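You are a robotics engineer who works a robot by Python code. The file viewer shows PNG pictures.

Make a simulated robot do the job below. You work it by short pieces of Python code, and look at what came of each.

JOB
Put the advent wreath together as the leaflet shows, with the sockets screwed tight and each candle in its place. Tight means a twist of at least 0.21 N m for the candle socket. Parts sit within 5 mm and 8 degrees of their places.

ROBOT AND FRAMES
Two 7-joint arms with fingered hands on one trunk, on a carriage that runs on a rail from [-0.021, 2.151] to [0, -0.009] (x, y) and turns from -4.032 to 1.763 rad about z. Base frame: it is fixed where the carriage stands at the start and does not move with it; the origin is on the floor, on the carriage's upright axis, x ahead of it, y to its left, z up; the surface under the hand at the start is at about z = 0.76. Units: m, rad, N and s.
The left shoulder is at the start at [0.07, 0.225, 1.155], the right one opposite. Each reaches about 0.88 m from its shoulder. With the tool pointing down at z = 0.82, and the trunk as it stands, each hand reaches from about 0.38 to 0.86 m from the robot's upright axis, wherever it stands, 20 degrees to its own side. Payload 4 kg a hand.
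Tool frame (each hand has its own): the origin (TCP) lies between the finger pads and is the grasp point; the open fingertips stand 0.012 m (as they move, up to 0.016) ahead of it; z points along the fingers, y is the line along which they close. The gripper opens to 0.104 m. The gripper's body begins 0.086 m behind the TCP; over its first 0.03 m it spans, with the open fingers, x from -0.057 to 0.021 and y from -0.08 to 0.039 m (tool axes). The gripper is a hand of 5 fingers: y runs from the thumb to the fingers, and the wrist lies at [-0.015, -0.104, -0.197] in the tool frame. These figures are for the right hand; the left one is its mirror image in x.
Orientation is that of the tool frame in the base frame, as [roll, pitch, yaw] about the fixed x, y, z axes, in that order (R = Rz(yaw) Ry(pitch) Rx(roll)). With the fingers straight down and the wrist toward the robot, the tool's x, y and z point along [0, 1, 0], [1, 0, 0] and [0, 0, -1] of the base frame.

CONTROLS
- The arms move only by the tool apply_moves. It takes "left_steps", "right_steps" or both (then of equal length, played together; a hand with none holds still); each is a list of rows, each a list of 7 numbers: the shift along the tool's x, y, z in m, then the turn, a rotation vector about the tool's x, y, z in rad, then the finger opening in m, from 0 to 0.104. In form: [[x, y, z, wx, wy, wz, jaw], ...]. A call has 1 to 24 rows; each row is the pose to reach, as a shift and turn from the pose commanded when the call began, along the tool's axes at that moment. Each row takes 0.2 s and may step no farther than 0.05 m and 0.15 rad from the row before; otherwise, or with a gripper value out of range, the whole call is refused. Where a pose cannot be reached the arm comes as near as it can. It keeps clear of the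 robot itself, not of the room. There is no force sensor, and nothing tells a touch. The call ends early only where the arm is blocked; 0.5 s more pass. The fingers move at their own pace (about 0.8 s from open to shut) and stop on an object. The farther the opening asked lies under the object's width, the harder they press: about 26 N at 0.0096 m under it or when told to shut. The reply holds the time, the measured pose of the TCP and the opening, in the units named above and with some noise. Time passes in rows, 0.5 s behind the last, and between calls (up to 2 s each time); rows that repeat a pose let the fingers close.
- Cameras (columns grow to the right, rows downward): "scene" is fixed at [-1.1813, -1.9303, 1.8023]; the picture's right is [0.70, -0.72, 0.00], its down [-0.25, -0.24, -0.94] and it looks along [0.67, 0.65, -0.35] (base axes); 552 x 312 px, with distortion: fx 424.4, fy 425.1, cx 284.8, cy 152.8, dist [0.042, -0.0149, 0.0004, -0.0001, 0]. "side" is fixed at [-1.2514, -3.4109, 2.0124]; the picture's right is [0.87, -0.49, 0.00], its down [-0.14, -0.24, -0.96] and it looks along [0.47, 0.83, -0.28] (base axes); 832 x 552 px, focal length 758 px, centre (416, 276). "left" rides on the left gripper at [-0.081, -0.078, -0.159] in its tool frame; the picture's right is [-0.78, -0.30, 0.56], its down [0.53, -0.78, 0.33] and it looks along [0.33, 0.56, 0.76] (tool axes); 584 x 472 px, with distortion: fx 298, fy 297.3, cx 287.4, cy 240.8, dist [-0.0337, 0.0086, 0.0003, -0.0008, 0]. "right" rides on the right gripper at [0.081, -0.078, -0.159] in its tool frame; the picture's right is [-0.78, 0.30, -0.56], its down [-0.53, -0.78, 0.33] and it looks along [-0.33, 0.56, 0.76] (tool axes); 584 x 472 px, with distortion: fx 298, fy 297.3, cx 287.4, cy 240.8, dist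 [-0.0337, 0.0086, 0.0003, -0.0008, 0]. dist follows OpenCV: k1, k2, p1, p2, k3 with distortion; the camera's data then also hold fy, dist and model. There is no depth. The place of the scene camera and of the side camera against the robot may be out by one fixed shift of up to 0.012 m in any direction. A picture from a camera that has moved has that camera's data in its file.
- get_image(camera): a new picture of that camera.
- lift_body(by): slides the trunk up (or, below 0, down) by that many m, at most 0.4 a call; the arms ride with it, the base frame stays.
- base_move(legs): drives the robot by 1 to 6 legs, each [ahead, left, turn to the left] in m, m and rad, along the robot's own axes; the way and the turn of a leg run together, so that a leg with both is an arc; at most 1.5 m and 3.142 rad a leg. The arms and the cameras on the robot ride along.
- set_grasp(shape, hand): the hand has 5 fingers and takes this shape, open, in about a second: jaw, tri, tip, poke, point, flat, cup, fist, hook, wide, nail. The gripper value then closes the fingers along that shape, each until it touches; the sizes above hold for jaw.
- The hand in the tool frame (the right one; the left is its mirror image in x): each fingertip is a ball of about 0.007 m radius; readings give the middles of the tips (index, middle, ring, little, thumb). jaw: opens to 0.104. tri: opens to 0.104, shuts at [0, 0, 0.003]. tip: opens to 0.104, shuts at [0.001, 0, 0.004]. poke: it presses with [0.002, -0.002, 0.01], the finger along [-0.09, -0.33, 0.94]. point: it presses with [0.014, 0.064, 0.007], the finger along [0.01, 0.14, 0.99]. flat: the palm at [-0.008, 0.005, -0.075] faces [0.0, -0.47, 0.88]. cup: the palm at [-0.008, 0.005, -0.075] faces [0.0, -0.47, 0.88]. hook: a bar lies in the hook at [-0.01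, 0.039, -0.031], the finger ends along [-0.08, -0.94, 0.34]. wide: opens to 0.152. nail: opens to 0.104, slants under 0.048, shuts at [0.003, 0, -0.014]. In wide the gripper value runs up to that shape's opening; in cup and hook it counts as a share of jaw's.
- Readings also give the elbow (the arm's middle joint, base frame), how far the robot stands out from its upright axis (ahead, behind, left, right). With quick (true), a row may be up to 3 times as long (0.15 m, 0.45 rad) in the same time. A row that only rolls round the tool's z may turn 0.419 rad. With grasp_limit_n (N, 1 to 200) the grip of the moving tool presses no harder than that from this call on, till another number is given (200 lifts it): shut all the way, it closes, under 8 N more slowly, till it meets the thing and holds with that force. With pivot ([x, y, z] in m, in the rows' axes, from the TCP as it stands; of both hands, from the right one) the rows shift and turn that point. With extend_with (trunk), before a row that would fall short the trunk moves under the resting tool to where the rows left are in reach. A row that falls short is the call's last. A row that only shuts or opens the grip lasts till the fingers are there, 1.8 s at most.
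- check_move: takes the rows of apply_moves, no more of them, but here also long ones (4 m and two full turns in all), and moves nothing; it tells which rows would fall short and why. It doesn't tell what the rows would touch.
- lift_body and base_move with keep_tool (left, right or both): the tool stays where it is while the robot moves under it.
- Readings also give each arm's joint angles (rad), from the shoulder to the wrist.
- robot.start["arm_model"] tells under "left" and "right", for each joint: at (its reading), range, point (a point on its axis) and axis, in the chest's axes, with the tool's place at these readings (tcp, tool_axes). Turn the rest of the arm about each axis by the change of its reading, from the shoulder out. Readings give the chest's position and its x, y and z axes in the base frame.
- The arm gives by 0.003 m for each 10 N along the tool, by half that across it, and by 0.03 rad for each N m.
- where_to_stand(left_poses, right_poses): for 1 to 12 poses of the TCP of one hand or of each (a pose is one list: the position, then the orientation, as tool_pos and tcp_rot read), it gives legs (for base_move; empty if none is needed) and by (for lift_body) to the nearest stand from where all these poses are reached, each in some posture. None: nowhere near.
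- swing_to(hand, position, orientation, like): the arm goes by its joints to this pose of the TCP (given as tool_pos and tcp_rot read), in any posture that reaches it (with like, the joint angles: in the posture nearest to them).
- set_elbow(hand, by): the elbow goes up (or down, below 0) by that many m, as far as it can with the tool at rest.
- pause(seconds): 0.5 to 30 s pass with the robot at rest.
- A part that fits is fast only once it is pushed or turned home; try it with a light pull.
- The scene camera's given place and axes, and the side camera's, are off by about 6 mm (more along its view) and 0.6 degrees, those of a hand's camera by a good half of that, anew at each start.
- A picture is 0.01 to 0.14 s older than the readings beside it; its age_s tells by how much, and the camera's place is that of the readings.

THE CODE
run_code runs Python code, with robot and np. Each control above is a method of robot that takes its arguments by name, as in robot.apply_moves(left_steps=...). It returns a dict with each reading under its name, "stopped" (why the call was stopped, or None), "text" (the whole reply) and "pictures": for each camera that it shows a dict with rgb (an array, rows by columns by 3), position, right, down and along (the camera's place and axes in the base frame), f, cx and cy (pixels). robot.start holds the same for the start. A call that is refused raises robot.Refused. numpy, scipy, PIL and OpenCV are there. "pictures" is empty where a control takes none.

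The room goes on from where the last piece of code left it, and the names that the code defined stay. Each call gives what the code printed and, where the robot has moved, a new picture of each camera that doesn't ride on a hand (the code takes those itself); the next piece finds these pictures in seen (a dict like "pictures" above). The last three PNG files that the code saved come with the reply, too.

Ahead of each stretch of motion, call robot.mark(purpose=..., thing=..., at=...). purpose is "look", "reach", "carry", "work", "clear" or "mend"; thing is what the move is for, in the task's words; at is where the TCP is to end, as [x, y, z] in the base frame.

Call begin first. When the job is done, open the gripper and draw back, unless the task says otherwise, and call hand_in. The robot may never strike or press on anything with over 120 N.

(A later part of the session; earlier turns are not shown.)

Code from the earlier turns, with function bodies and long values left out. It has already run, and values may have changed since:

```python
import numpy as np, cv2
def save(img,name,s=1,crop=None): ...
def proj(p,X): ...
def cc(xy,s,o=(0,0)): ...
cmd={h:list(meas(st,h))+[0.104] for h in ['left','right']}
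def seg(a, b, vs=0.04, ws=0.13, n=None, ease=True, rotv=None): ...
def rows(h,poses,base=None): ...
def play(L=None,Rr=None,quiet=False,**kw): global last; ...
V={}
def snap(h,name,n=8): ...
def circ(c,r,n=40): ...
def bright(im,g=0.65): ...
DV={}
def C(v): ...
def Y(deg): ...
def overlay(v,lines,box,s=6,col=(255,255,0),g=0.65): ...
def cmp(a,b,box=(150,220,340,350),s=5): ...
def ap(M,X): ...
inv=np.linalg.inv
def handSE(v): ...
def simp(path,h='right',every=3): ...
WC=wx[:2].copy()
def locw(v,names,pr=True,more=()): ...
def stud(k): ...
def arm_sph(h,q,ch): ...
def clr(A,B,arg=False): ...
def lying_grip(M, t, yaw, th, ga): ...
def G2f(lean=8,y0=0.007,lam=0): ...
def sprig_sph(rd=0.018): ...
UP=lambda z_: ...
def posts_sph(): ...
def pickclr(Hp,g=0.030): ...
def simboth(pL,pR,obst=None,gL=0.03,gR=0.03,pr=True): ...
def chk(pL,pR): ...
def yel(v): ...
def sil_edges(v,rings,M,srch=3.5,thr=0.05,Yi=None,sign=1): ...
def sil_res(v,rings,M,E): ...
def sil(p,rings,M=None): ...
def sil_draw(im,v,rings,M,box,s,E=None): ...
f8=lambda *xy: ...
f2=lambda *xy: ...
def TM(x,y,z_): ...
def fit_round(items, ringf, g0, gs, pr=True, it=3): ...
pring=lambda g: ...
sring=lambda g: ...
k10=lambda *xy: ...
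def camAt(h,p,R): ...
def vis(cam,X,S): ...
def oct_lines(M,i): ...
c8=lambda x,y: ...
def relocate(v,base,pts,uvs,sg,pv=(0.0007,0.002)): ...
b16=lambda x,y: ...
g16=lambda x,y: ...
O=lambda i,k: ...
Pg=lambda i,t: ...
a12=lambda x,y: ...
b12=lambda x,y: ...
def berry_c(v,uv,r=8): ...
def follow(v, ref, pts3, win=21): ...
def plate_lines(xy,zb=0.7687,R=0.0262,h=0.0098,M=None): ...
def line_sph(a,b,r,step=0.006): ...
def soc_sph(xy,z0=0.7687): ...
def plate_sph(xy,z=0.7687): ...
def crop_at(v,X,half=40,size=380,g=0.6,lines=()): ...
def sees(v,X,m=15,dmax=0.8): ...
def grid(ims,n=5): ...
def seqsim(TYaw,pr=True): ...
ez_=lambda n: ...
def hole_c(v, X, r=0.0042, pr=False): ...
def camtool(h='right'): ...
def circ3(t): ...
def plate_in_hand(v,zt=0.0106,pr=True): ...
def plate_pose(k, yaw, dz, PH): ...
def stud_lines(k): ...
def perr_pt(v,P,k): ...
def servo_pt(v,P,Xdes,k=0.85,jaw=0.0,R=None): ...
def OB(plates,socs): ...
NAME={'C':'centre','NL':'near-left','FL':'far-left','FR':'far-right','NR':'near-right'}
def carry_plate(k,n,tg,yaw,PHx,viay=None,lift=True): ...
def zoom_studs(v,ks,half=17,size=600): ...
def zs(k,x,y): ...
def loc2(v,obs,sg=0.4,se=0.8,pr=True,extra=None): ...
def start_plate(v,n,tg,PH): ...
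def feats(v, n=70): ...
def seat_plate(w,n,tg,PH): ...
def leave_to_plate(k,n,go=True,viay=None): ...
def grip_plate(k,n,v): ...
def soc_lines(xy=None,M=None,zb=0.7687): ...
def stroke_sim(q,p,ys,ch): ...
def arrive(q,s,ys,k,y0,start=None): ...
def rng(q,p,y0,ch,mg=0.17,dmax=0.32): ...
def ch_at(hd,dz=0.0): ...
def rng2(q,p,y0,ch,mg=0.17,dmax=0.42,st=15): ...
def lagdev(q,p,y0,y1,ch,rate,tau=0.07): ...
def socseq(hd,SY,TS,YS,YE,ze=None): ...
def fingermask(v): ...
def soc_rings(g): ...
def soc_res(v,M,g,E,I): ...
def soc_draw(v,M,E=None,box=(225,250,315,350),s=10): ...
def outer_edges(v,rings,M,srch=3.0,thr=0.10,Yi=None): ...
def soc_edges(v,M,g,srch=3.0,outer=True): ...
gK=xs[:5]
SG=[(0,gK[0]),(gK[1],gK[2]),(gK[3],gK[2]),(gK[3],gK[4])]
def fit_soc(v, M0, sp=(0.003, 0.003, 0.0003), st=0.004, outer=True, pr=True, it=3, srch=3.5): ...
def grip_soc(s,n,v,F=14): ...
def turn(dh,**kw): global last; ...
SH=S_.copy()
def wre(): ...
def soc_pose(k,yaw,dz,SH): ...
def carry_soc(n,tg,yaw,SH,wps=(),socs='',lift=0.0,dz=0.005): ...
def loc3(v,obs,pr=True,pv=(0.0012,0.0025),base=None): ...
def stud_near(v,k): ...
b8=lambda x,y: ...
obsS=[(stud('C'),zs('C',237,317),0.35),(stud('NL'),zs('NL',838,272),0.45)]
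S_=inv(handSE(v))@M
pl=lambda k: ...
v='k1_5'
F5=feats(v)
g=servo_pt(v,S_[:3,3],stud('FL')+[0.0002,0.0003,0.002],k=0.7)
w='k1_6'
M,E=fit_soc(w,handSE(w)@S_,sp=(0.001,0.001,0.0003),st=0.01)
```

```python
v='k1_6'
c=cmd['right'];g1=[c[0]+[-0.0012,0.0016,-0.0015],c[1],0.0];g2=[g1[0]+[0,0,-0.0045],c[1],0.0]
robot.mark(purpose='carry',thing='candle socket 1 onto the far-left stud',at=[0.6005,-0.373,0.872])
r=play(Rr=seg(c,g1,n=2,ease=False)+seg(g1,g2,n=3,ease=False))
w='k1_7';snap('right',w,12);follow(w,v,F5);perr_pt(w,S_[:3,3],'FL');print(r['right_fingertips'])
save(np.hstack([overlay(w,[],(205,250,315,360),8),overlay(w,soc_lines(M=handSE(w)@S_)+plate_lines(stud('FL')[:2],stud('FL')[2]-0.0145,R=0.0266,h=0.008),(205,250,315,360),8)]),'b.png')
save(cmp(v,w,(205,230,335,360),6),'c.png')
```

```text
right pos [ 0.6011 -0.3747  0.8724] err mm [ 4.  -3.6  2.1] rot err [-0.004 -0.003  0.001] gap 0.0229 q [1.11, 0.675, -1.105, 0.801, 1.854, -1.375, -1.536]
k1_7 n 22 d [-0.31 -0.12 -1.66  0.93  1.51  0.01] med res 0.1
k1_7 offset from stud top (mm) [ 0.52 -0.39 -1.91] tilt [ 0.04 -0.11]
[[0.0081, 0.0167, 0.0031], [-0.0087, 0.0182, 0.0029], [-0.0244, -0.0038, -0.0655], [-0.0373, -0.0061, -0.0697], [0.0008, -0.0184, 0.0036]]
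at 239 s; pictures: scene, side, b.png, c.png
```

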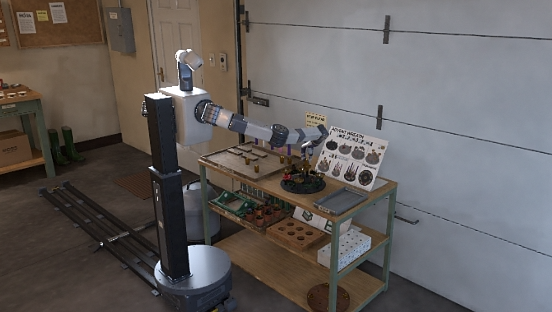

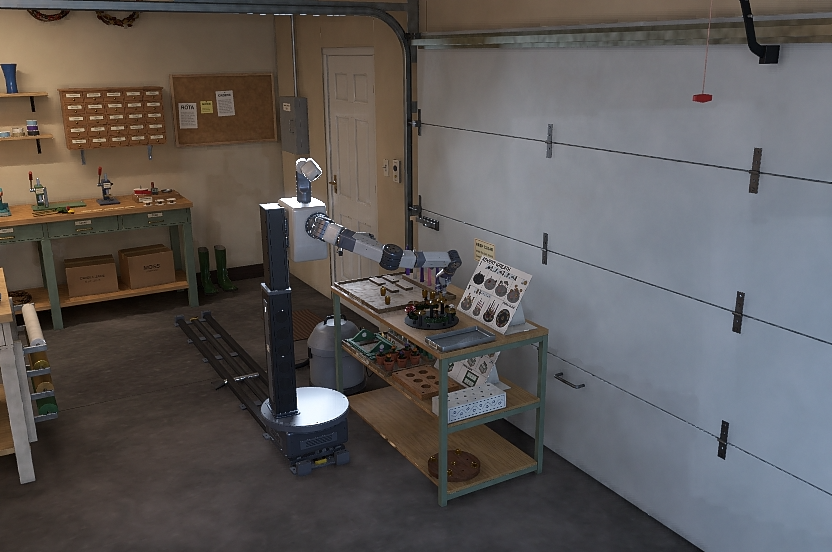

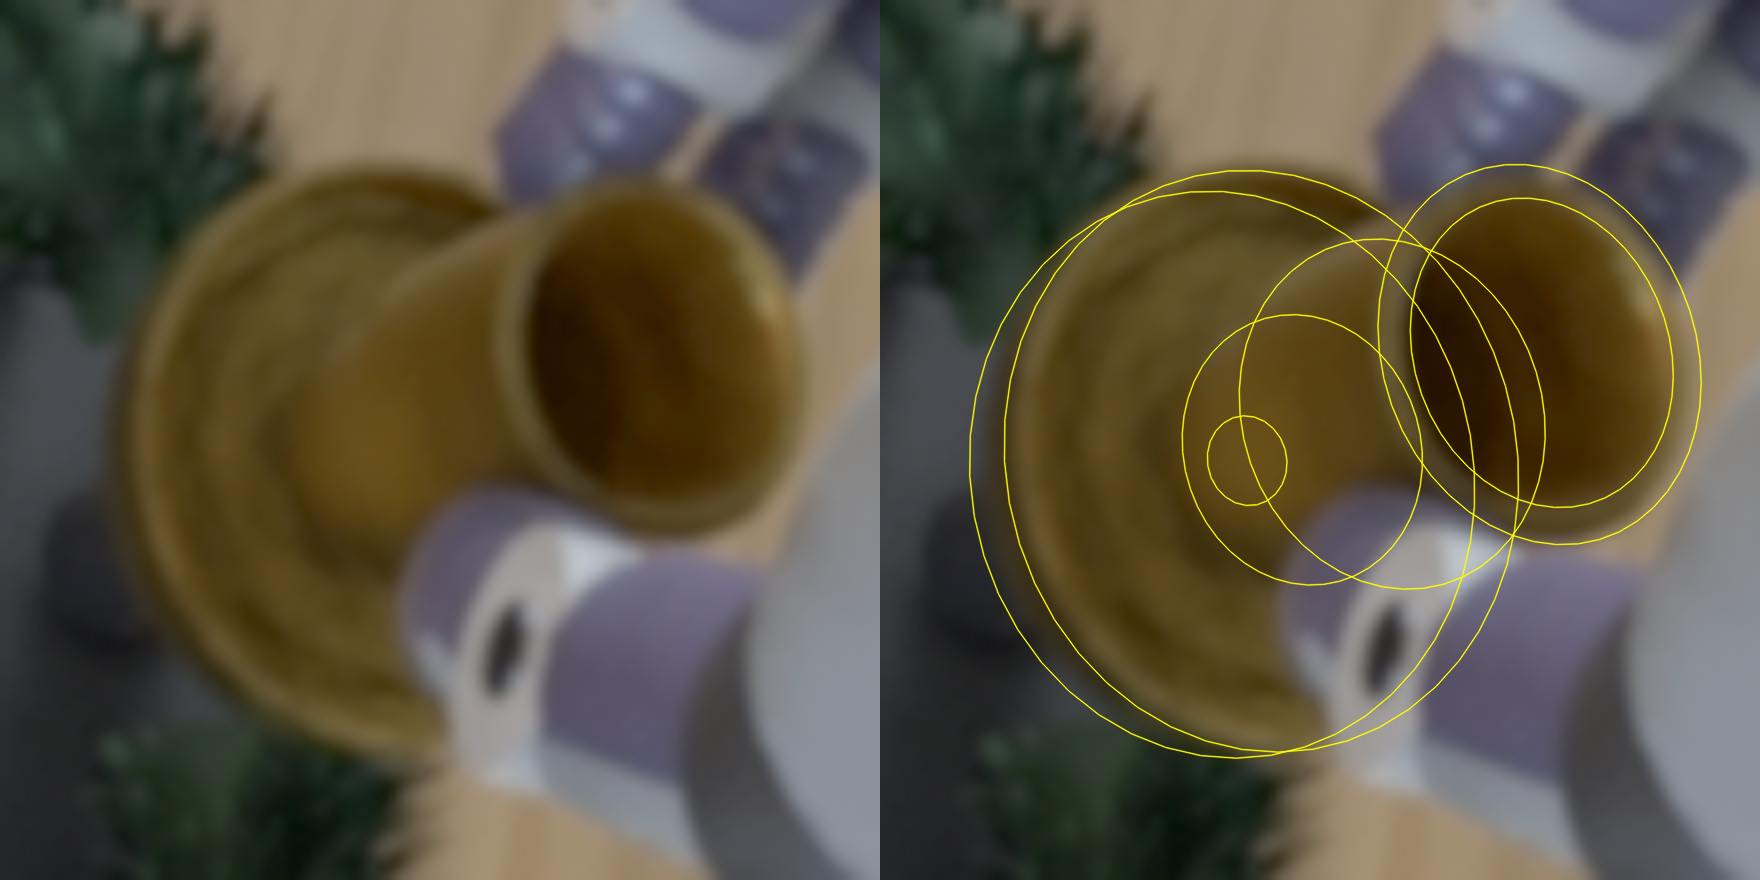

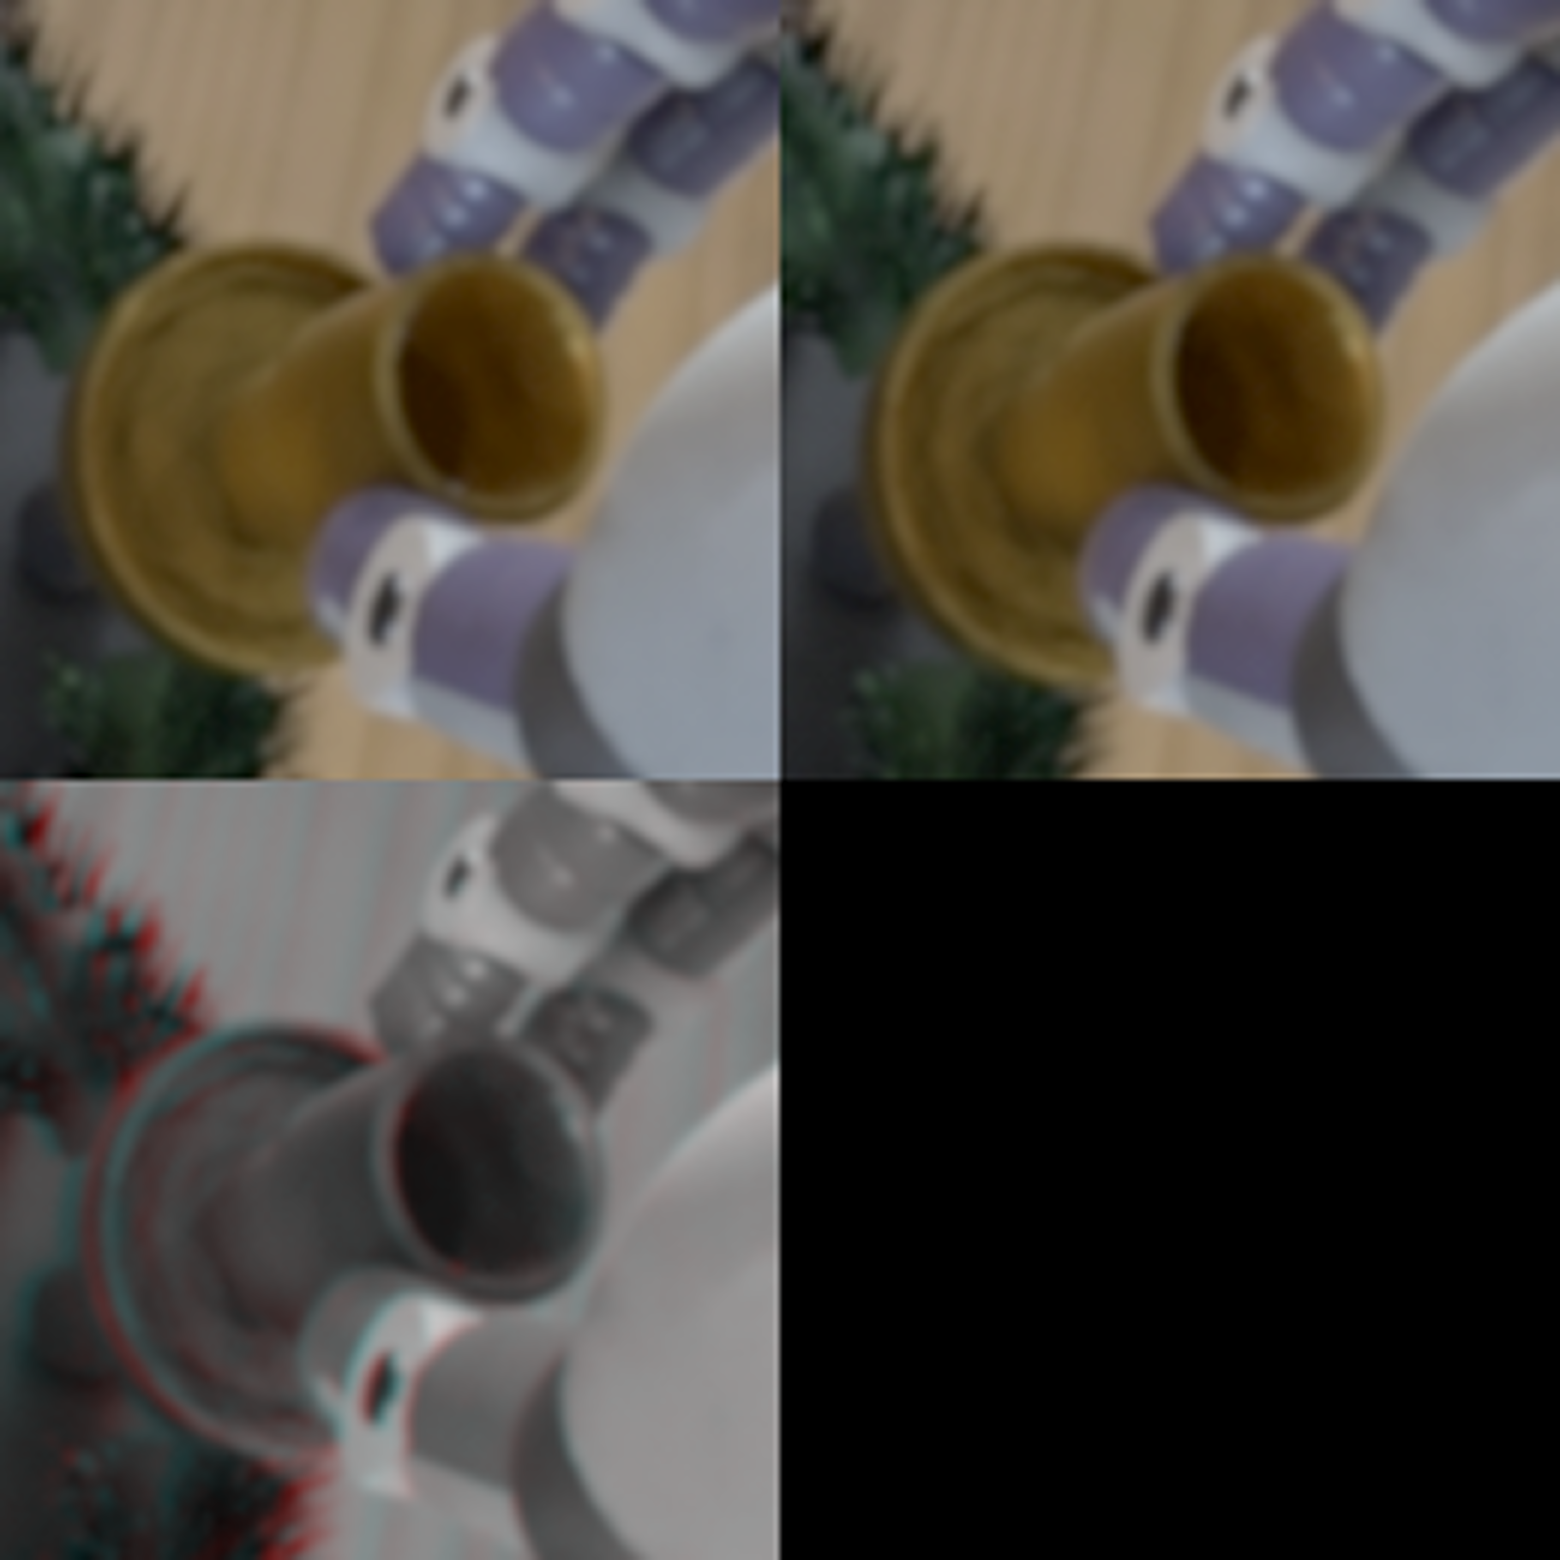

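```python
v='k1_7'
c=cmd['right'];g1=[c[0]+[0,0,-0.004],c[1],0.0]
r=play(Rr=seg(c,g1,n=2,ease=False))
w='k1_8';snap('right',w,12);follow(w,v,F5);perr_pt(w,S_[:3,3],'FL');print(r['right_fingertips'])
save(np.hstack([overlay(w,[],(205,250,315,360),8),overlay(w,soc_lines(M=handSE(w)@S_)+plate_lines(stud('FL')[:2],stud('FL')[2]-0.0145,R=0.0266,h=0.008),(205,250,315,360),8)]),'b.png')
save(cmp(v,w,(205,230,335,360),6),'c.png')
```

```text
right pos [ 0.6008 -0.3748  0.8691] err mm [ 3.7 -3.7  2.8] rot err [-0.002 -0.005  0.001] gap 0.0229 q [1.105, 0.67, -1.103, 0.791, 1.852, -1.372, -1.545]
k1_8 n 25 d [-0.16 -0.17  0.55 -1.44 -2.59 -0.18] med res 0.1
k1_8 offset from stud top (mm) [ 0.67 -0.88 -5.76] tilt [ 0.06 -0.15]
[[0.0081, 0.0167, 0.0031], [-0.011, 0.0178, 0.0026], [-0.0244, -0.0038, -0.0655], [-0.0373, -0.0061, -0.0697], [0.0008, -0.0184, 0.0036]]
at 240 s; pictures: scene, side, b.png, c.png
```

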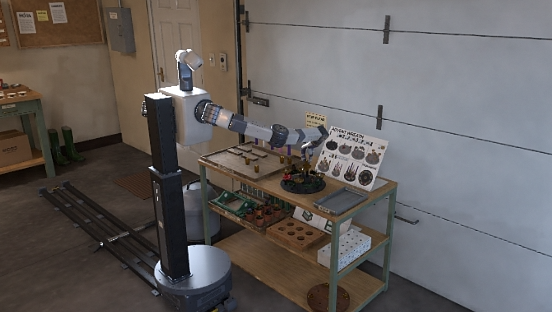

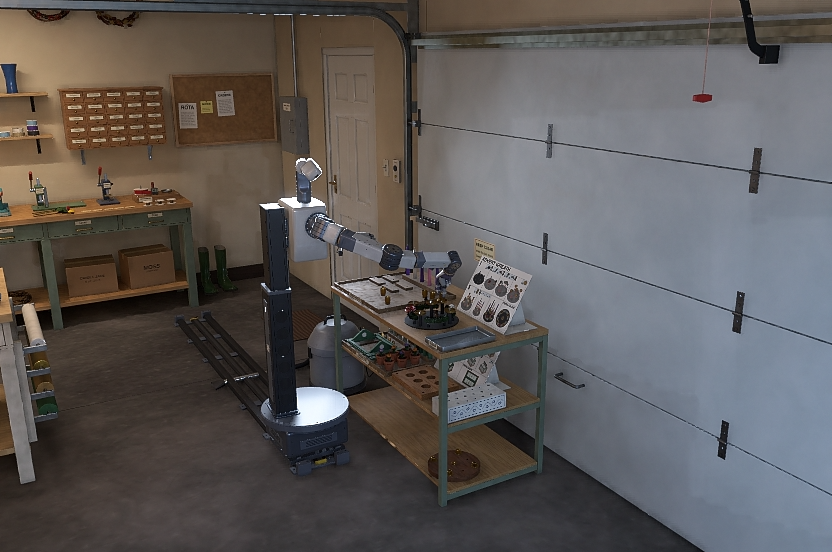

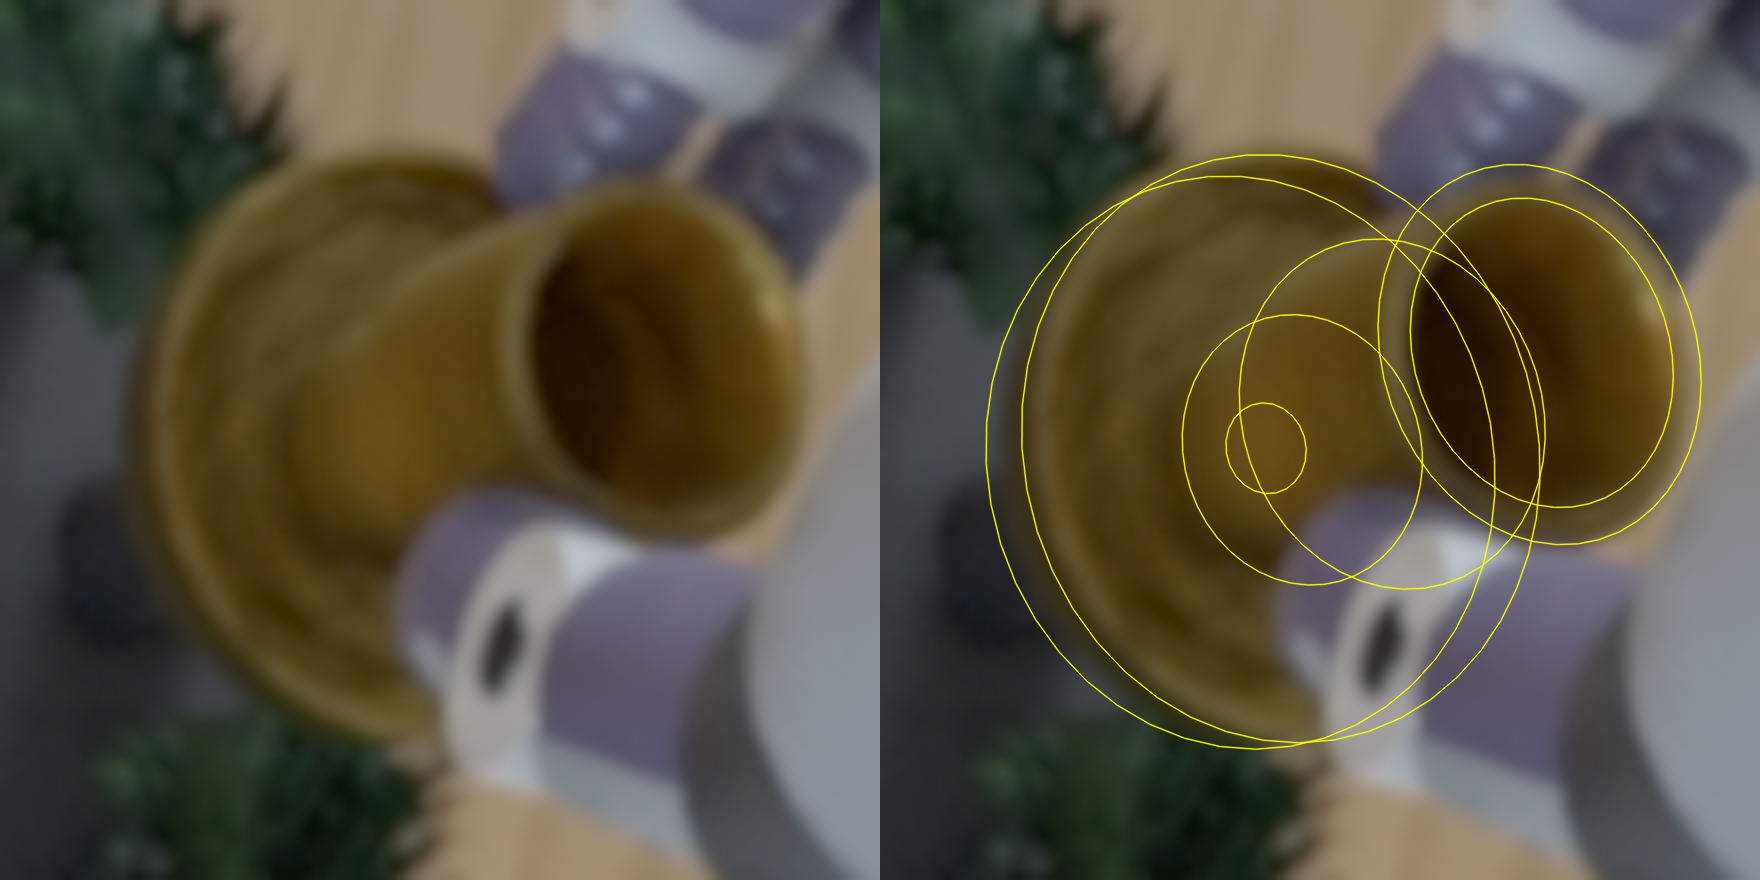

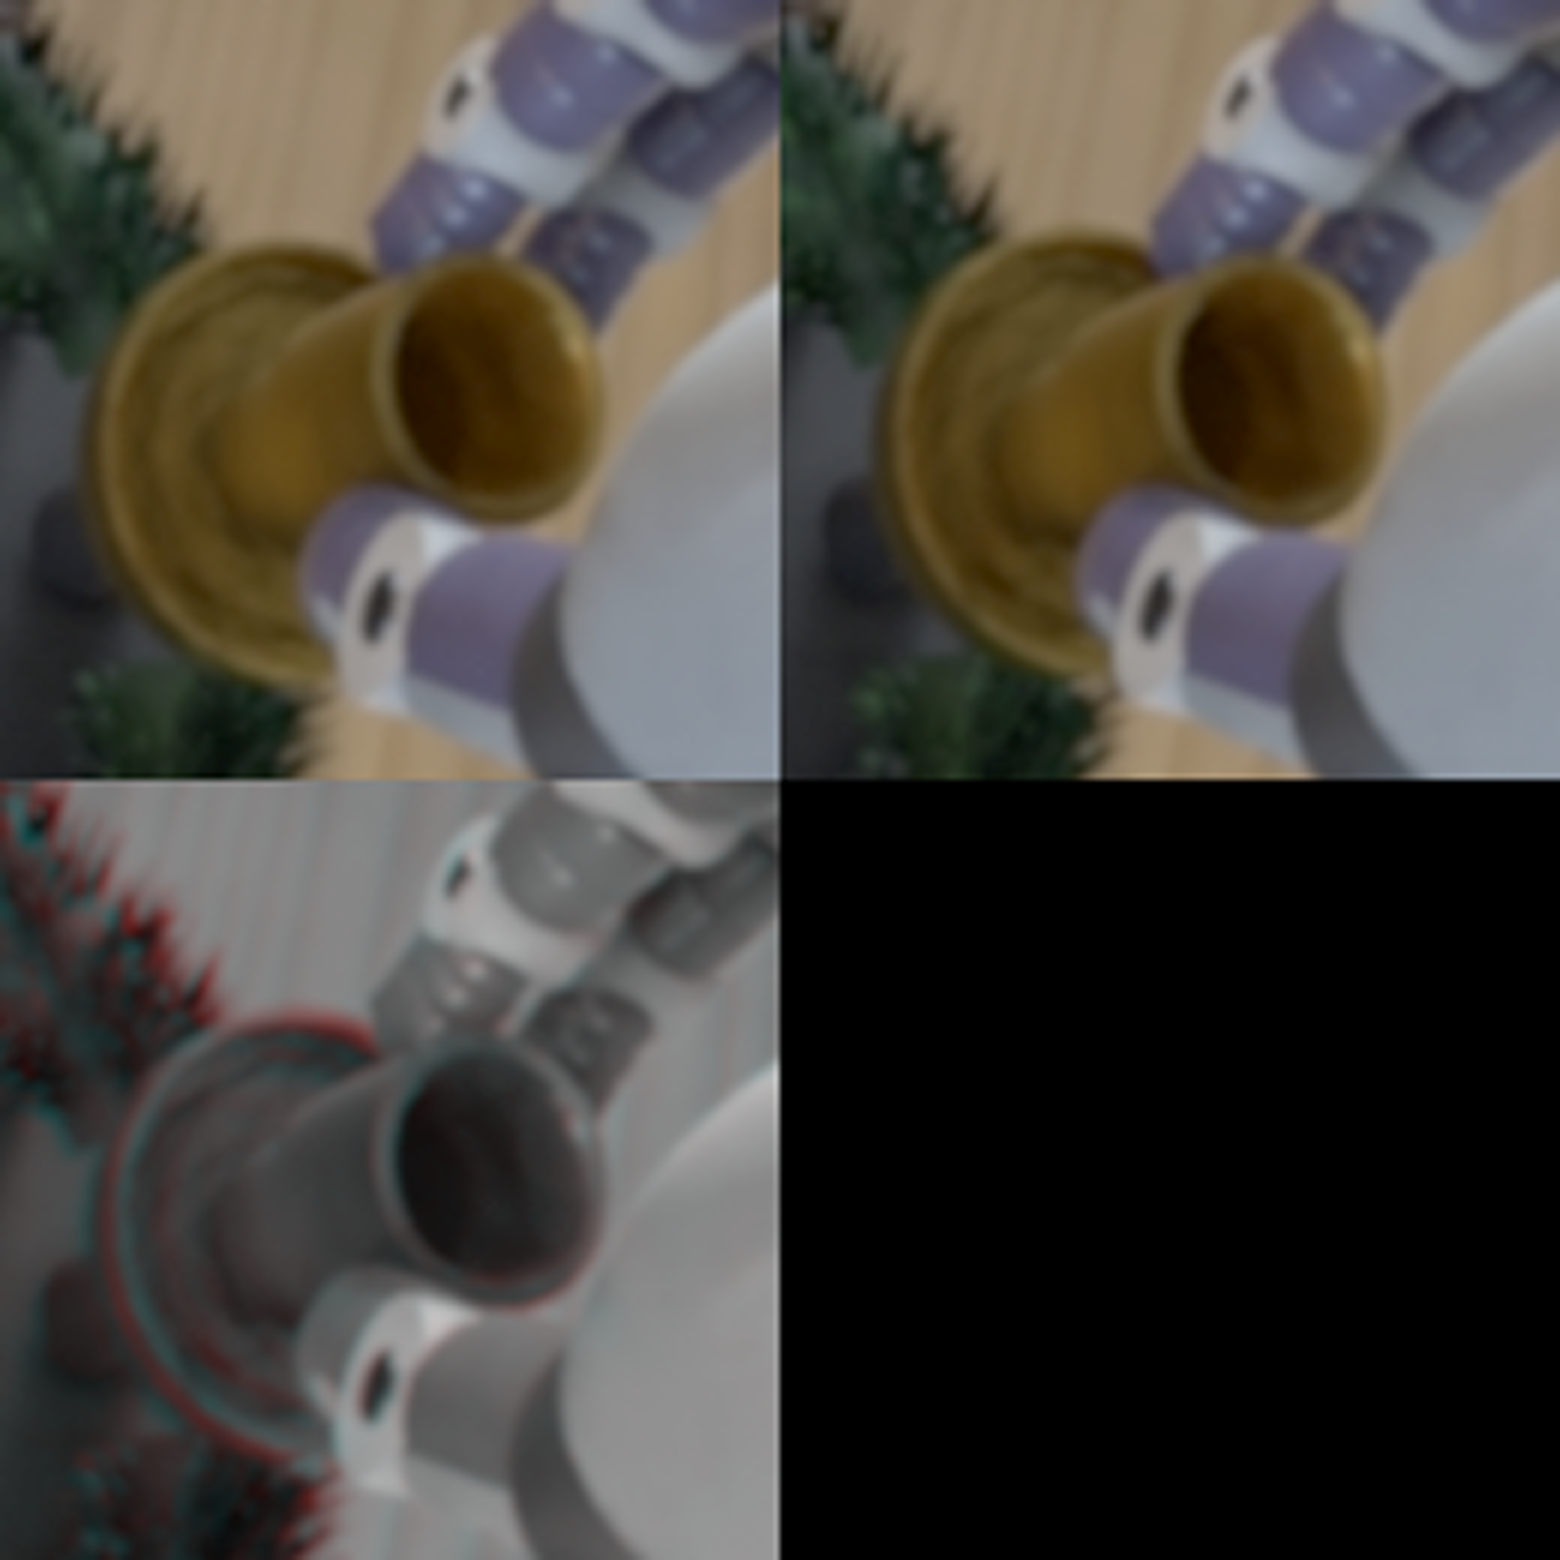

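```python
v='k1_8'
c=cmd['right'];g1=[c[0]+[0,0.0003,-0.004],c[1],0.0]
r=play(Rr=seg(c,g1,n=2,ease=False))
w='k1_9';snap('right',w,12);follow(w,v,F5);perr_pt(w,S_[:3,3],'FL');print(r['right_fingertips'])
save(np.hstack([overlay(w,[],(205,250,315,360),8),overlay(w,soc_lines(M=handSE(w)@S_)+plate_lines(stud('FL')[:2],stud('FL')[2]-0.0145,R=0.0266,h=0.008),(205,250,315,360),8)]),'b.png')
save(cmp(v,w,(205,230,335,360),6),'c.png')
```

```text
right pos [ 0.6007 -0.3745  0.8686] err mm [ 3.6 -3.7  6.3] rot err [-0.002 -0.005  0.001] gap 0.0229 q [1.103, 0.668, -1.101, 0.789, 1.852, -1.37, -1.546]
k1_9 n 24 d [-0.    0.02  0.01  0.03 -0.15  0.04] med res 0.07
k1_9 offset from stud top (mm) [ 0.63 -0.65 -6.23] tilt [ 0.1  -0.16]
[[0.0081, 0.0167, 0.0031], [-0.011, 0.0178, 0.0026], [-0.0244, -0.0038, -0.0655], [-0.0373, -0.0061, -0.0697], [0.0008, -0.0184, 0.0036]]
at 241 s; pictures: scene, side, b.png, c.png
```

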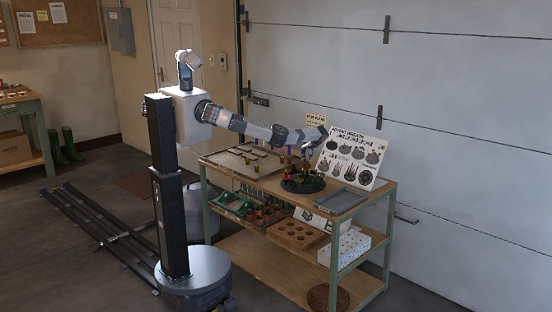

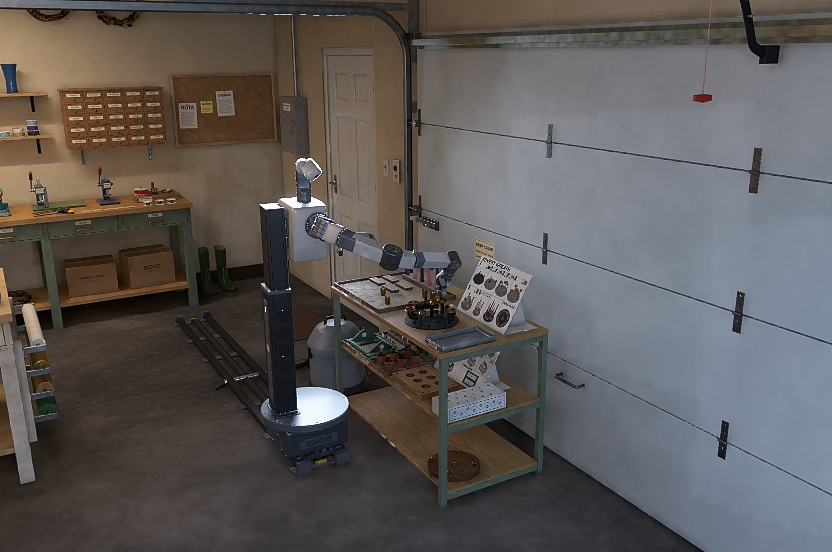

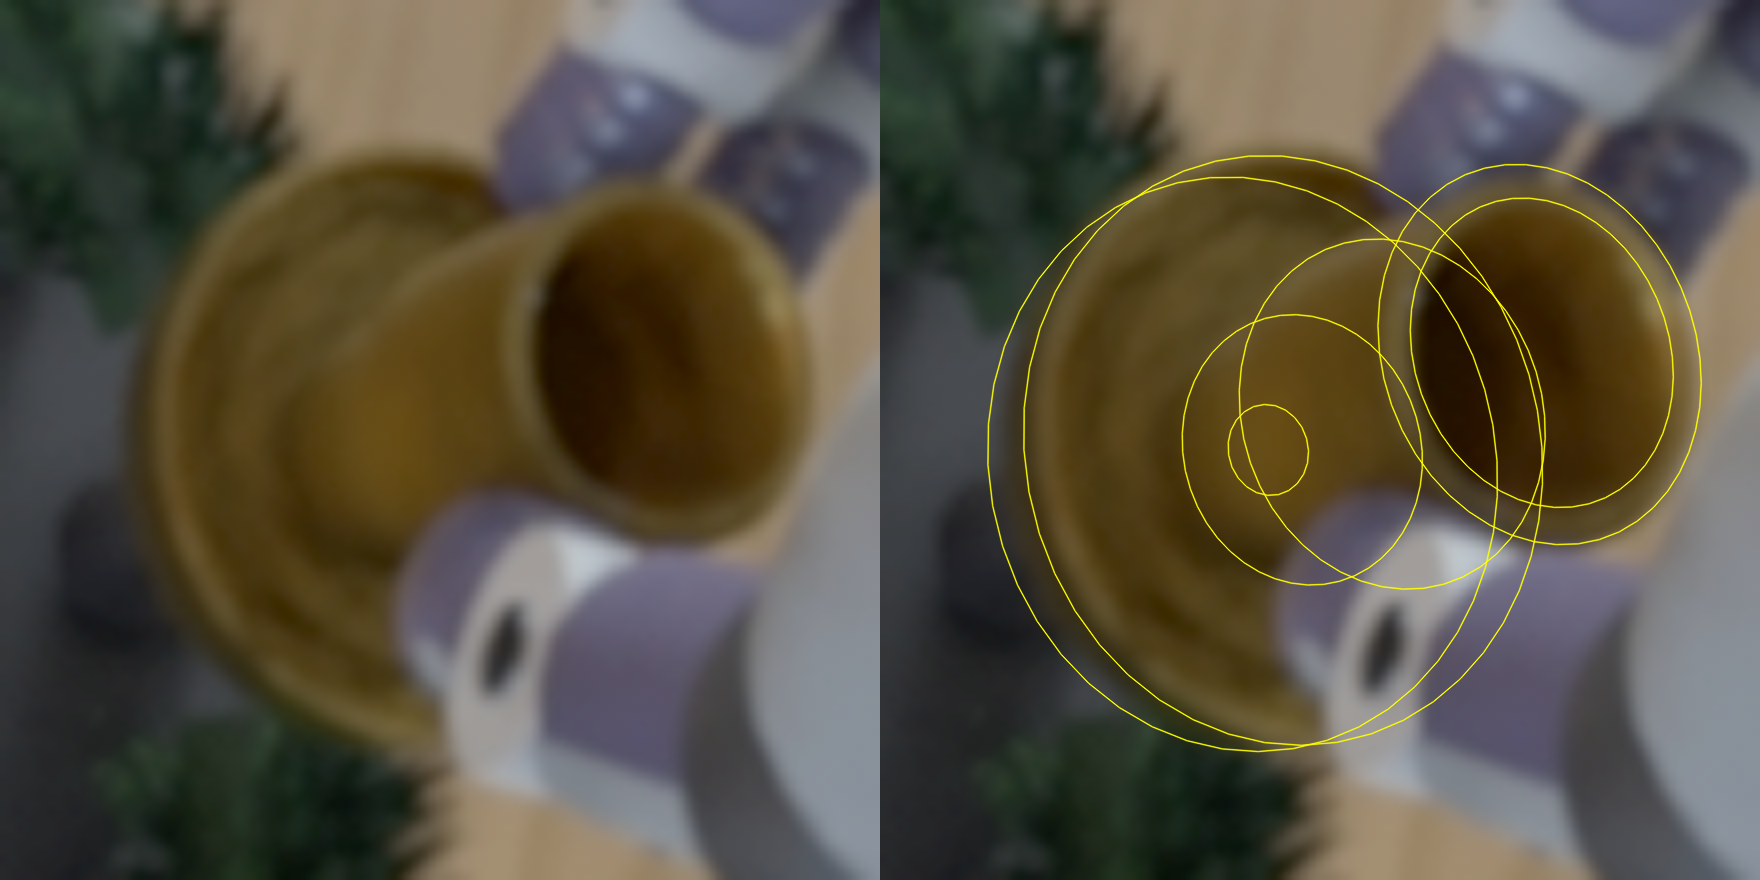

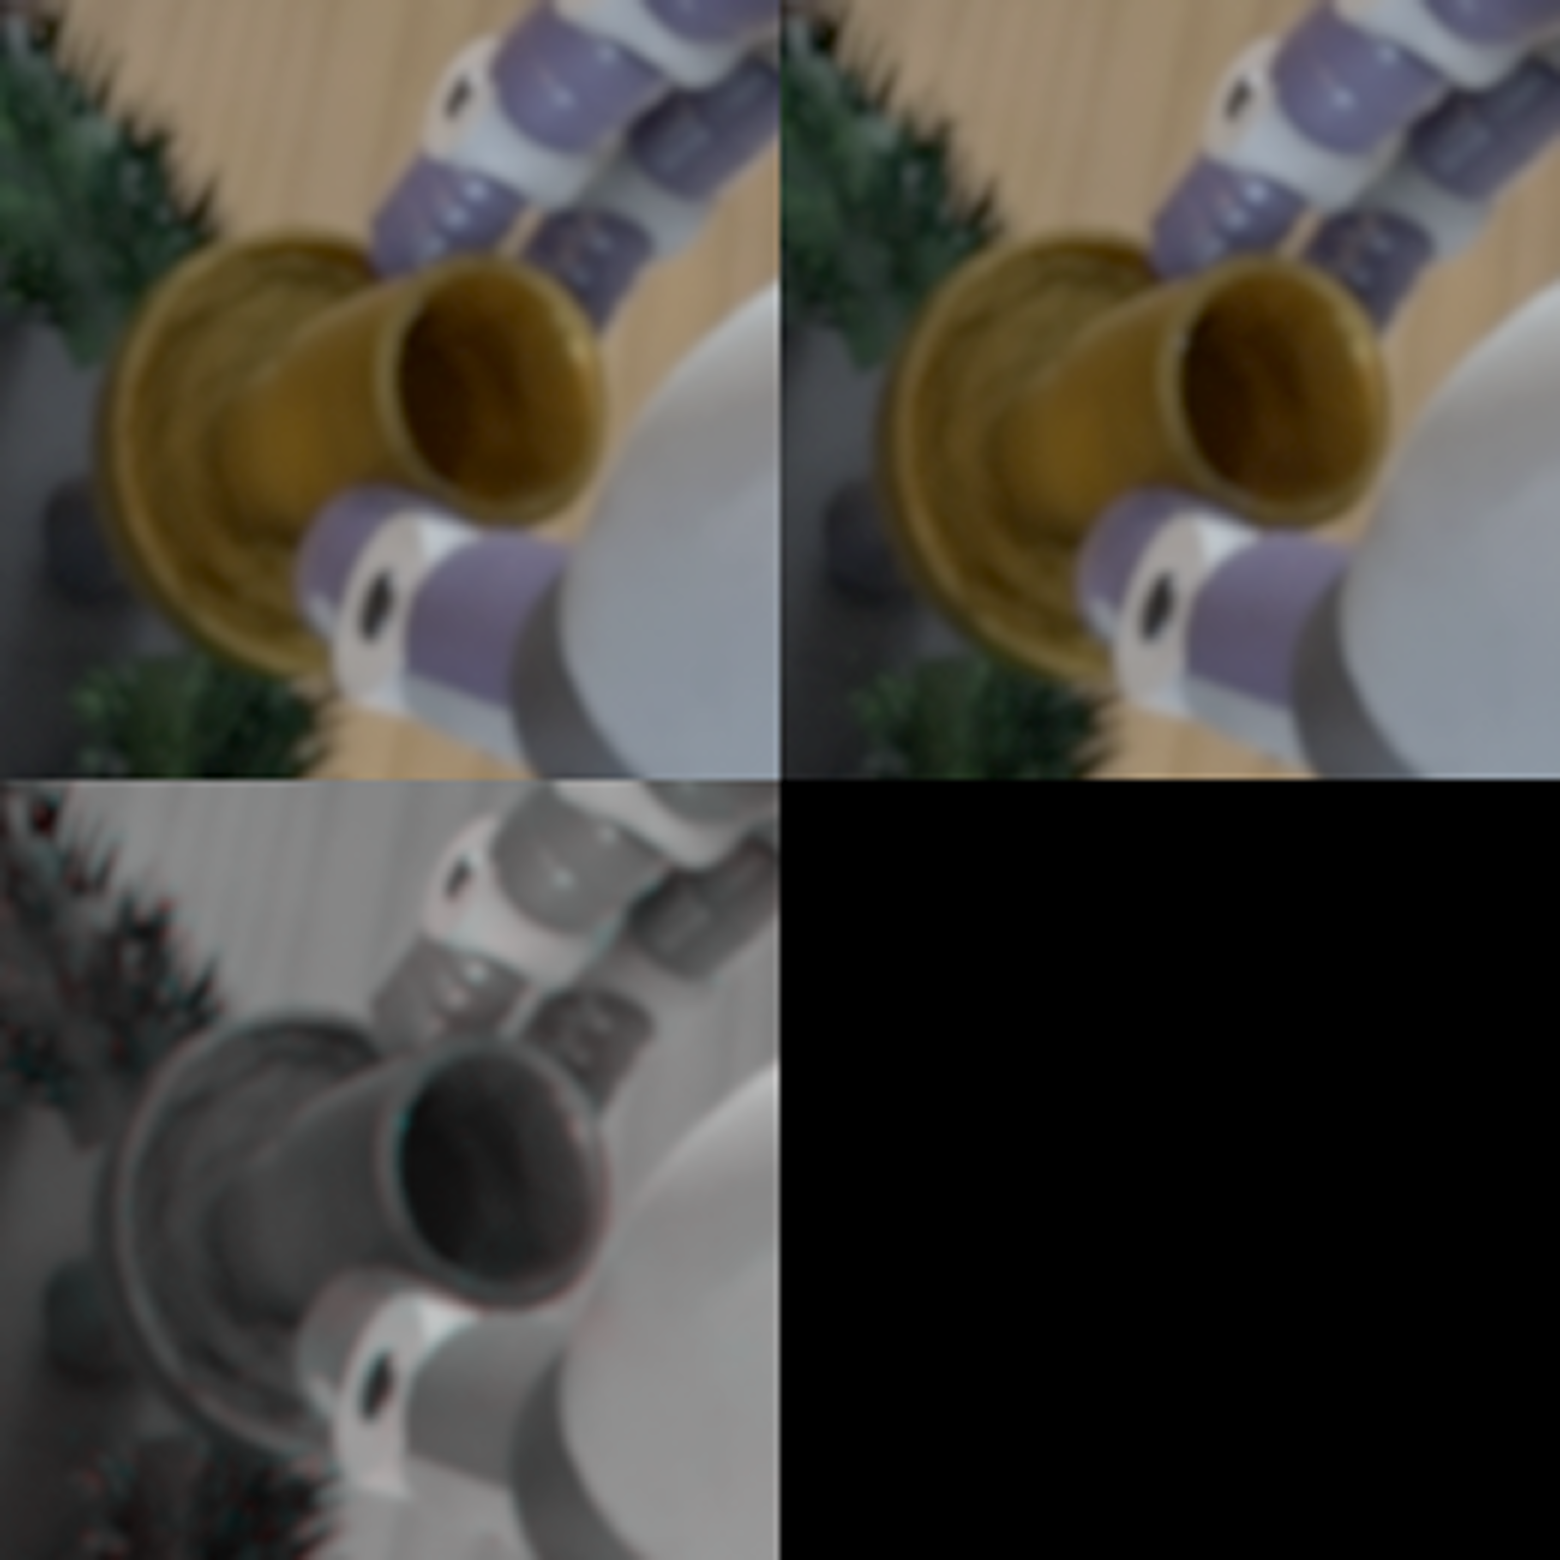

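```python
v='k1_9';Hn=handSE(v);Pax=ap(inv(Hn),stud('FL')+[0,0,0.02]);print(Pax*1e3,Hn[:3,3])
def twist(xy,P,y0,y1,z0,z1,jaw0,jaw1=None,w=0.2,off=None,nb=3,n=None):
    # hand turns about the vertical through xy; P = that axis in the tool frame (x,y); off = start offset of the command, faded out
    n=n or int(np.ceil(abs(np.radians(y1-y0))/w))+1;out=[]
    inc=np.ones(n);inc[0]=inc[-1]=0.5;s=np.cumsum(inc)/inc.sum();jaw1=jaw0 if jaw1 is None else jaw1
    for i in range(n):
        R=Y(y0+(y1-y0)*s[i]);p=np.r_[xy[:2],z0+(z1-z0)*s[i]]-R@np.r_[P[:2],0]
        if off is not None: p=p+off*max(0,1-(i+1)/nb)
        out.append([p,R,jaw0+(jaw1-jaw0)*s[i]])
    return out
P=np.array([-0.0019,0.0009]);xy=stud('FL')[:2]
c=cmd['right'];off=c[0]-(np.r_[xy,0.8655]-c[1]@np.r_[P,0]);print(off)
pR=twist(xy,P,80,-70,0.8655,0.8645,0.0,off=off*np.array([1,1,1]),w=0.2)
o=simp(pR,every=2);simboth(None,pR,OB([],''))
print(robot.check_move(right_steps=rows('right',pR))['text'])
```

```text
[-1.5725  1.089   7.1899] [ 0.6007 -0.3747  0.8682]
[-0.0033  0.0037 -0.0032]
0 [ 1.07  0.71 -1.1   0.87  1.85 -1.3  -1.43] [ 0.27 -0.46  1.11] 0.0000 m 0.71
2 [ 1.01  0.84 -1.11  1.12  1.76 -1.02 -0.98] [ 0.23 -0.49  1.11] 0.0001 m 0.99
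4 [ 1.    0.93 -1.2   1.33  1.51 -0.79 -0.39] [ 0.21 -0.51  1.12] 0.0000 m 1.18
6 [ 1.01  0.96 -1.26  1.48  1.07 -0.77  0.32] [ 0.21 -0.51  1.13] 0.0000 m 1.03
8 [ 0.98  0.92 -1.23  1.56  0.73 -0.97  0.89] [ 0.21 -0.5   1.11] 0.0002 m 0.96
10 [ 0.97  0.83 -1.21  1.55  0.56 -1.24  1.28] [ 0.23 -0.49  1.1 ] 0.0001 m 0.77
12 [ 0.98  0.72 -1.18  1.48  0.49 -1.5   1.58] [ 0.26 -0.46  1.09] 0.0000 m 0.51
14 [ 0.99  0.62 -1.15  1.37  0.48 -1.67  1.77] [ 0.27 -0.44  1.08] 0.0000 m 0.34
rows 15 arm-arm 0.340 (row 7) obst L 0.128 R 0.014 (row 0) ik err [0.     0.0002] marg [0.47 0.34] 
 qL [-0.21  1.22 -0.17  2.04 -0.16 -0.35 -0.04] qR [ 0.99  0.62 -1.15  1.37  0.48 -1.67  1.77] elbows [0.11 0.53 1.11] [ 0.27 -0.44  1.08]
every row is in reach
right fingertips at the last pose, as now bent (base frame): [[0.621, -0.388, 0.863], [0.604, -0.395, 0.863], [0.582, -0.38, 0.932], [0.57, -0.382, 0.936], [0.601, -0.357, 0.863]]
at 241 s; pictures: scene, side
```

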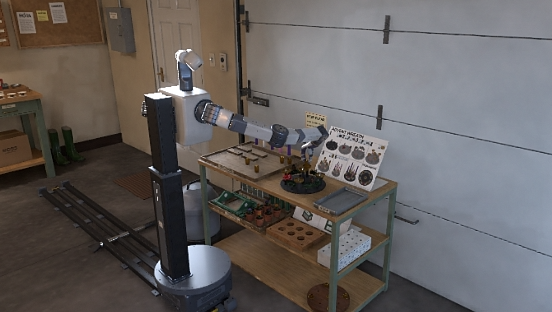

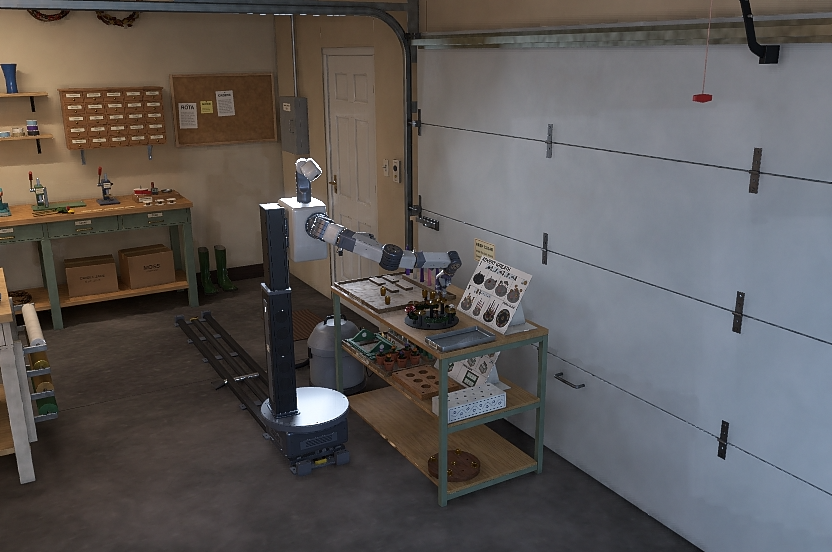

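```python
P=np.array([-0.0017,0.001]);off=c[0]-(np.r_[xy,0.865]-c[1]@np.r_[P,0])
pR=twist(xy,P,80,5,0.865,0.8645,0.0,off=off,w=0.148,nb=3)
robot.mark(purpose='work',thing='screw candle socket 1 onto the far-left stud',at=[0.601,-0.374,0.867])
r=play(Rr=pR);w='k1_10';snap('right',w,12);print(r['right_fingertips']);locw(w,[]);perr_pt(w,S_[:3,3],'FL')
save(overlay(w,sum([stud_lines(j) for j in NAME],[])+[circ([*WC,0.766],0.1327,80)],(0,100,420,472),3),'a.png')
save(np.hstack([overlay(w,[],(205,250,315,360),8),overlay(w,soc_lines(M=handSE(w)@S_)+plate_lines(stud('FL')[:2],stud('FL')[2]-0.0145,R=0.0266,h=0.008),(205,250,315,360),8)]),'b.png')
```

```text
right pos [ 0.6024 -0.3724  0.8682] err mm [ 1.1 -0.1  3.7] rot err [ 0.    -0.001  0.004] gap 0.0226 q [1.004, 0.949, -1.25, 1.497, 0.979, -0.803, 0.471]
[[0.0082, 0.0162, 0.0033], [-0.0085, 0.0181, 0.0024], [-0.0244, -0.0038, -0.0655], [-0.0373, -0.0061, -0.0697], [-0.001, -0.02, 0.003]]
k1_10 dv [-0.22  0.1   0.65  0.9  -1.02  0.81] res [] edge 23 0.14
k1_10 offset from stud top (mm) [ 1.   -1.24 -7.08] tilt [-0.02  0.04]
at 243 s; pictures: scene, side, a.png, b.png
```

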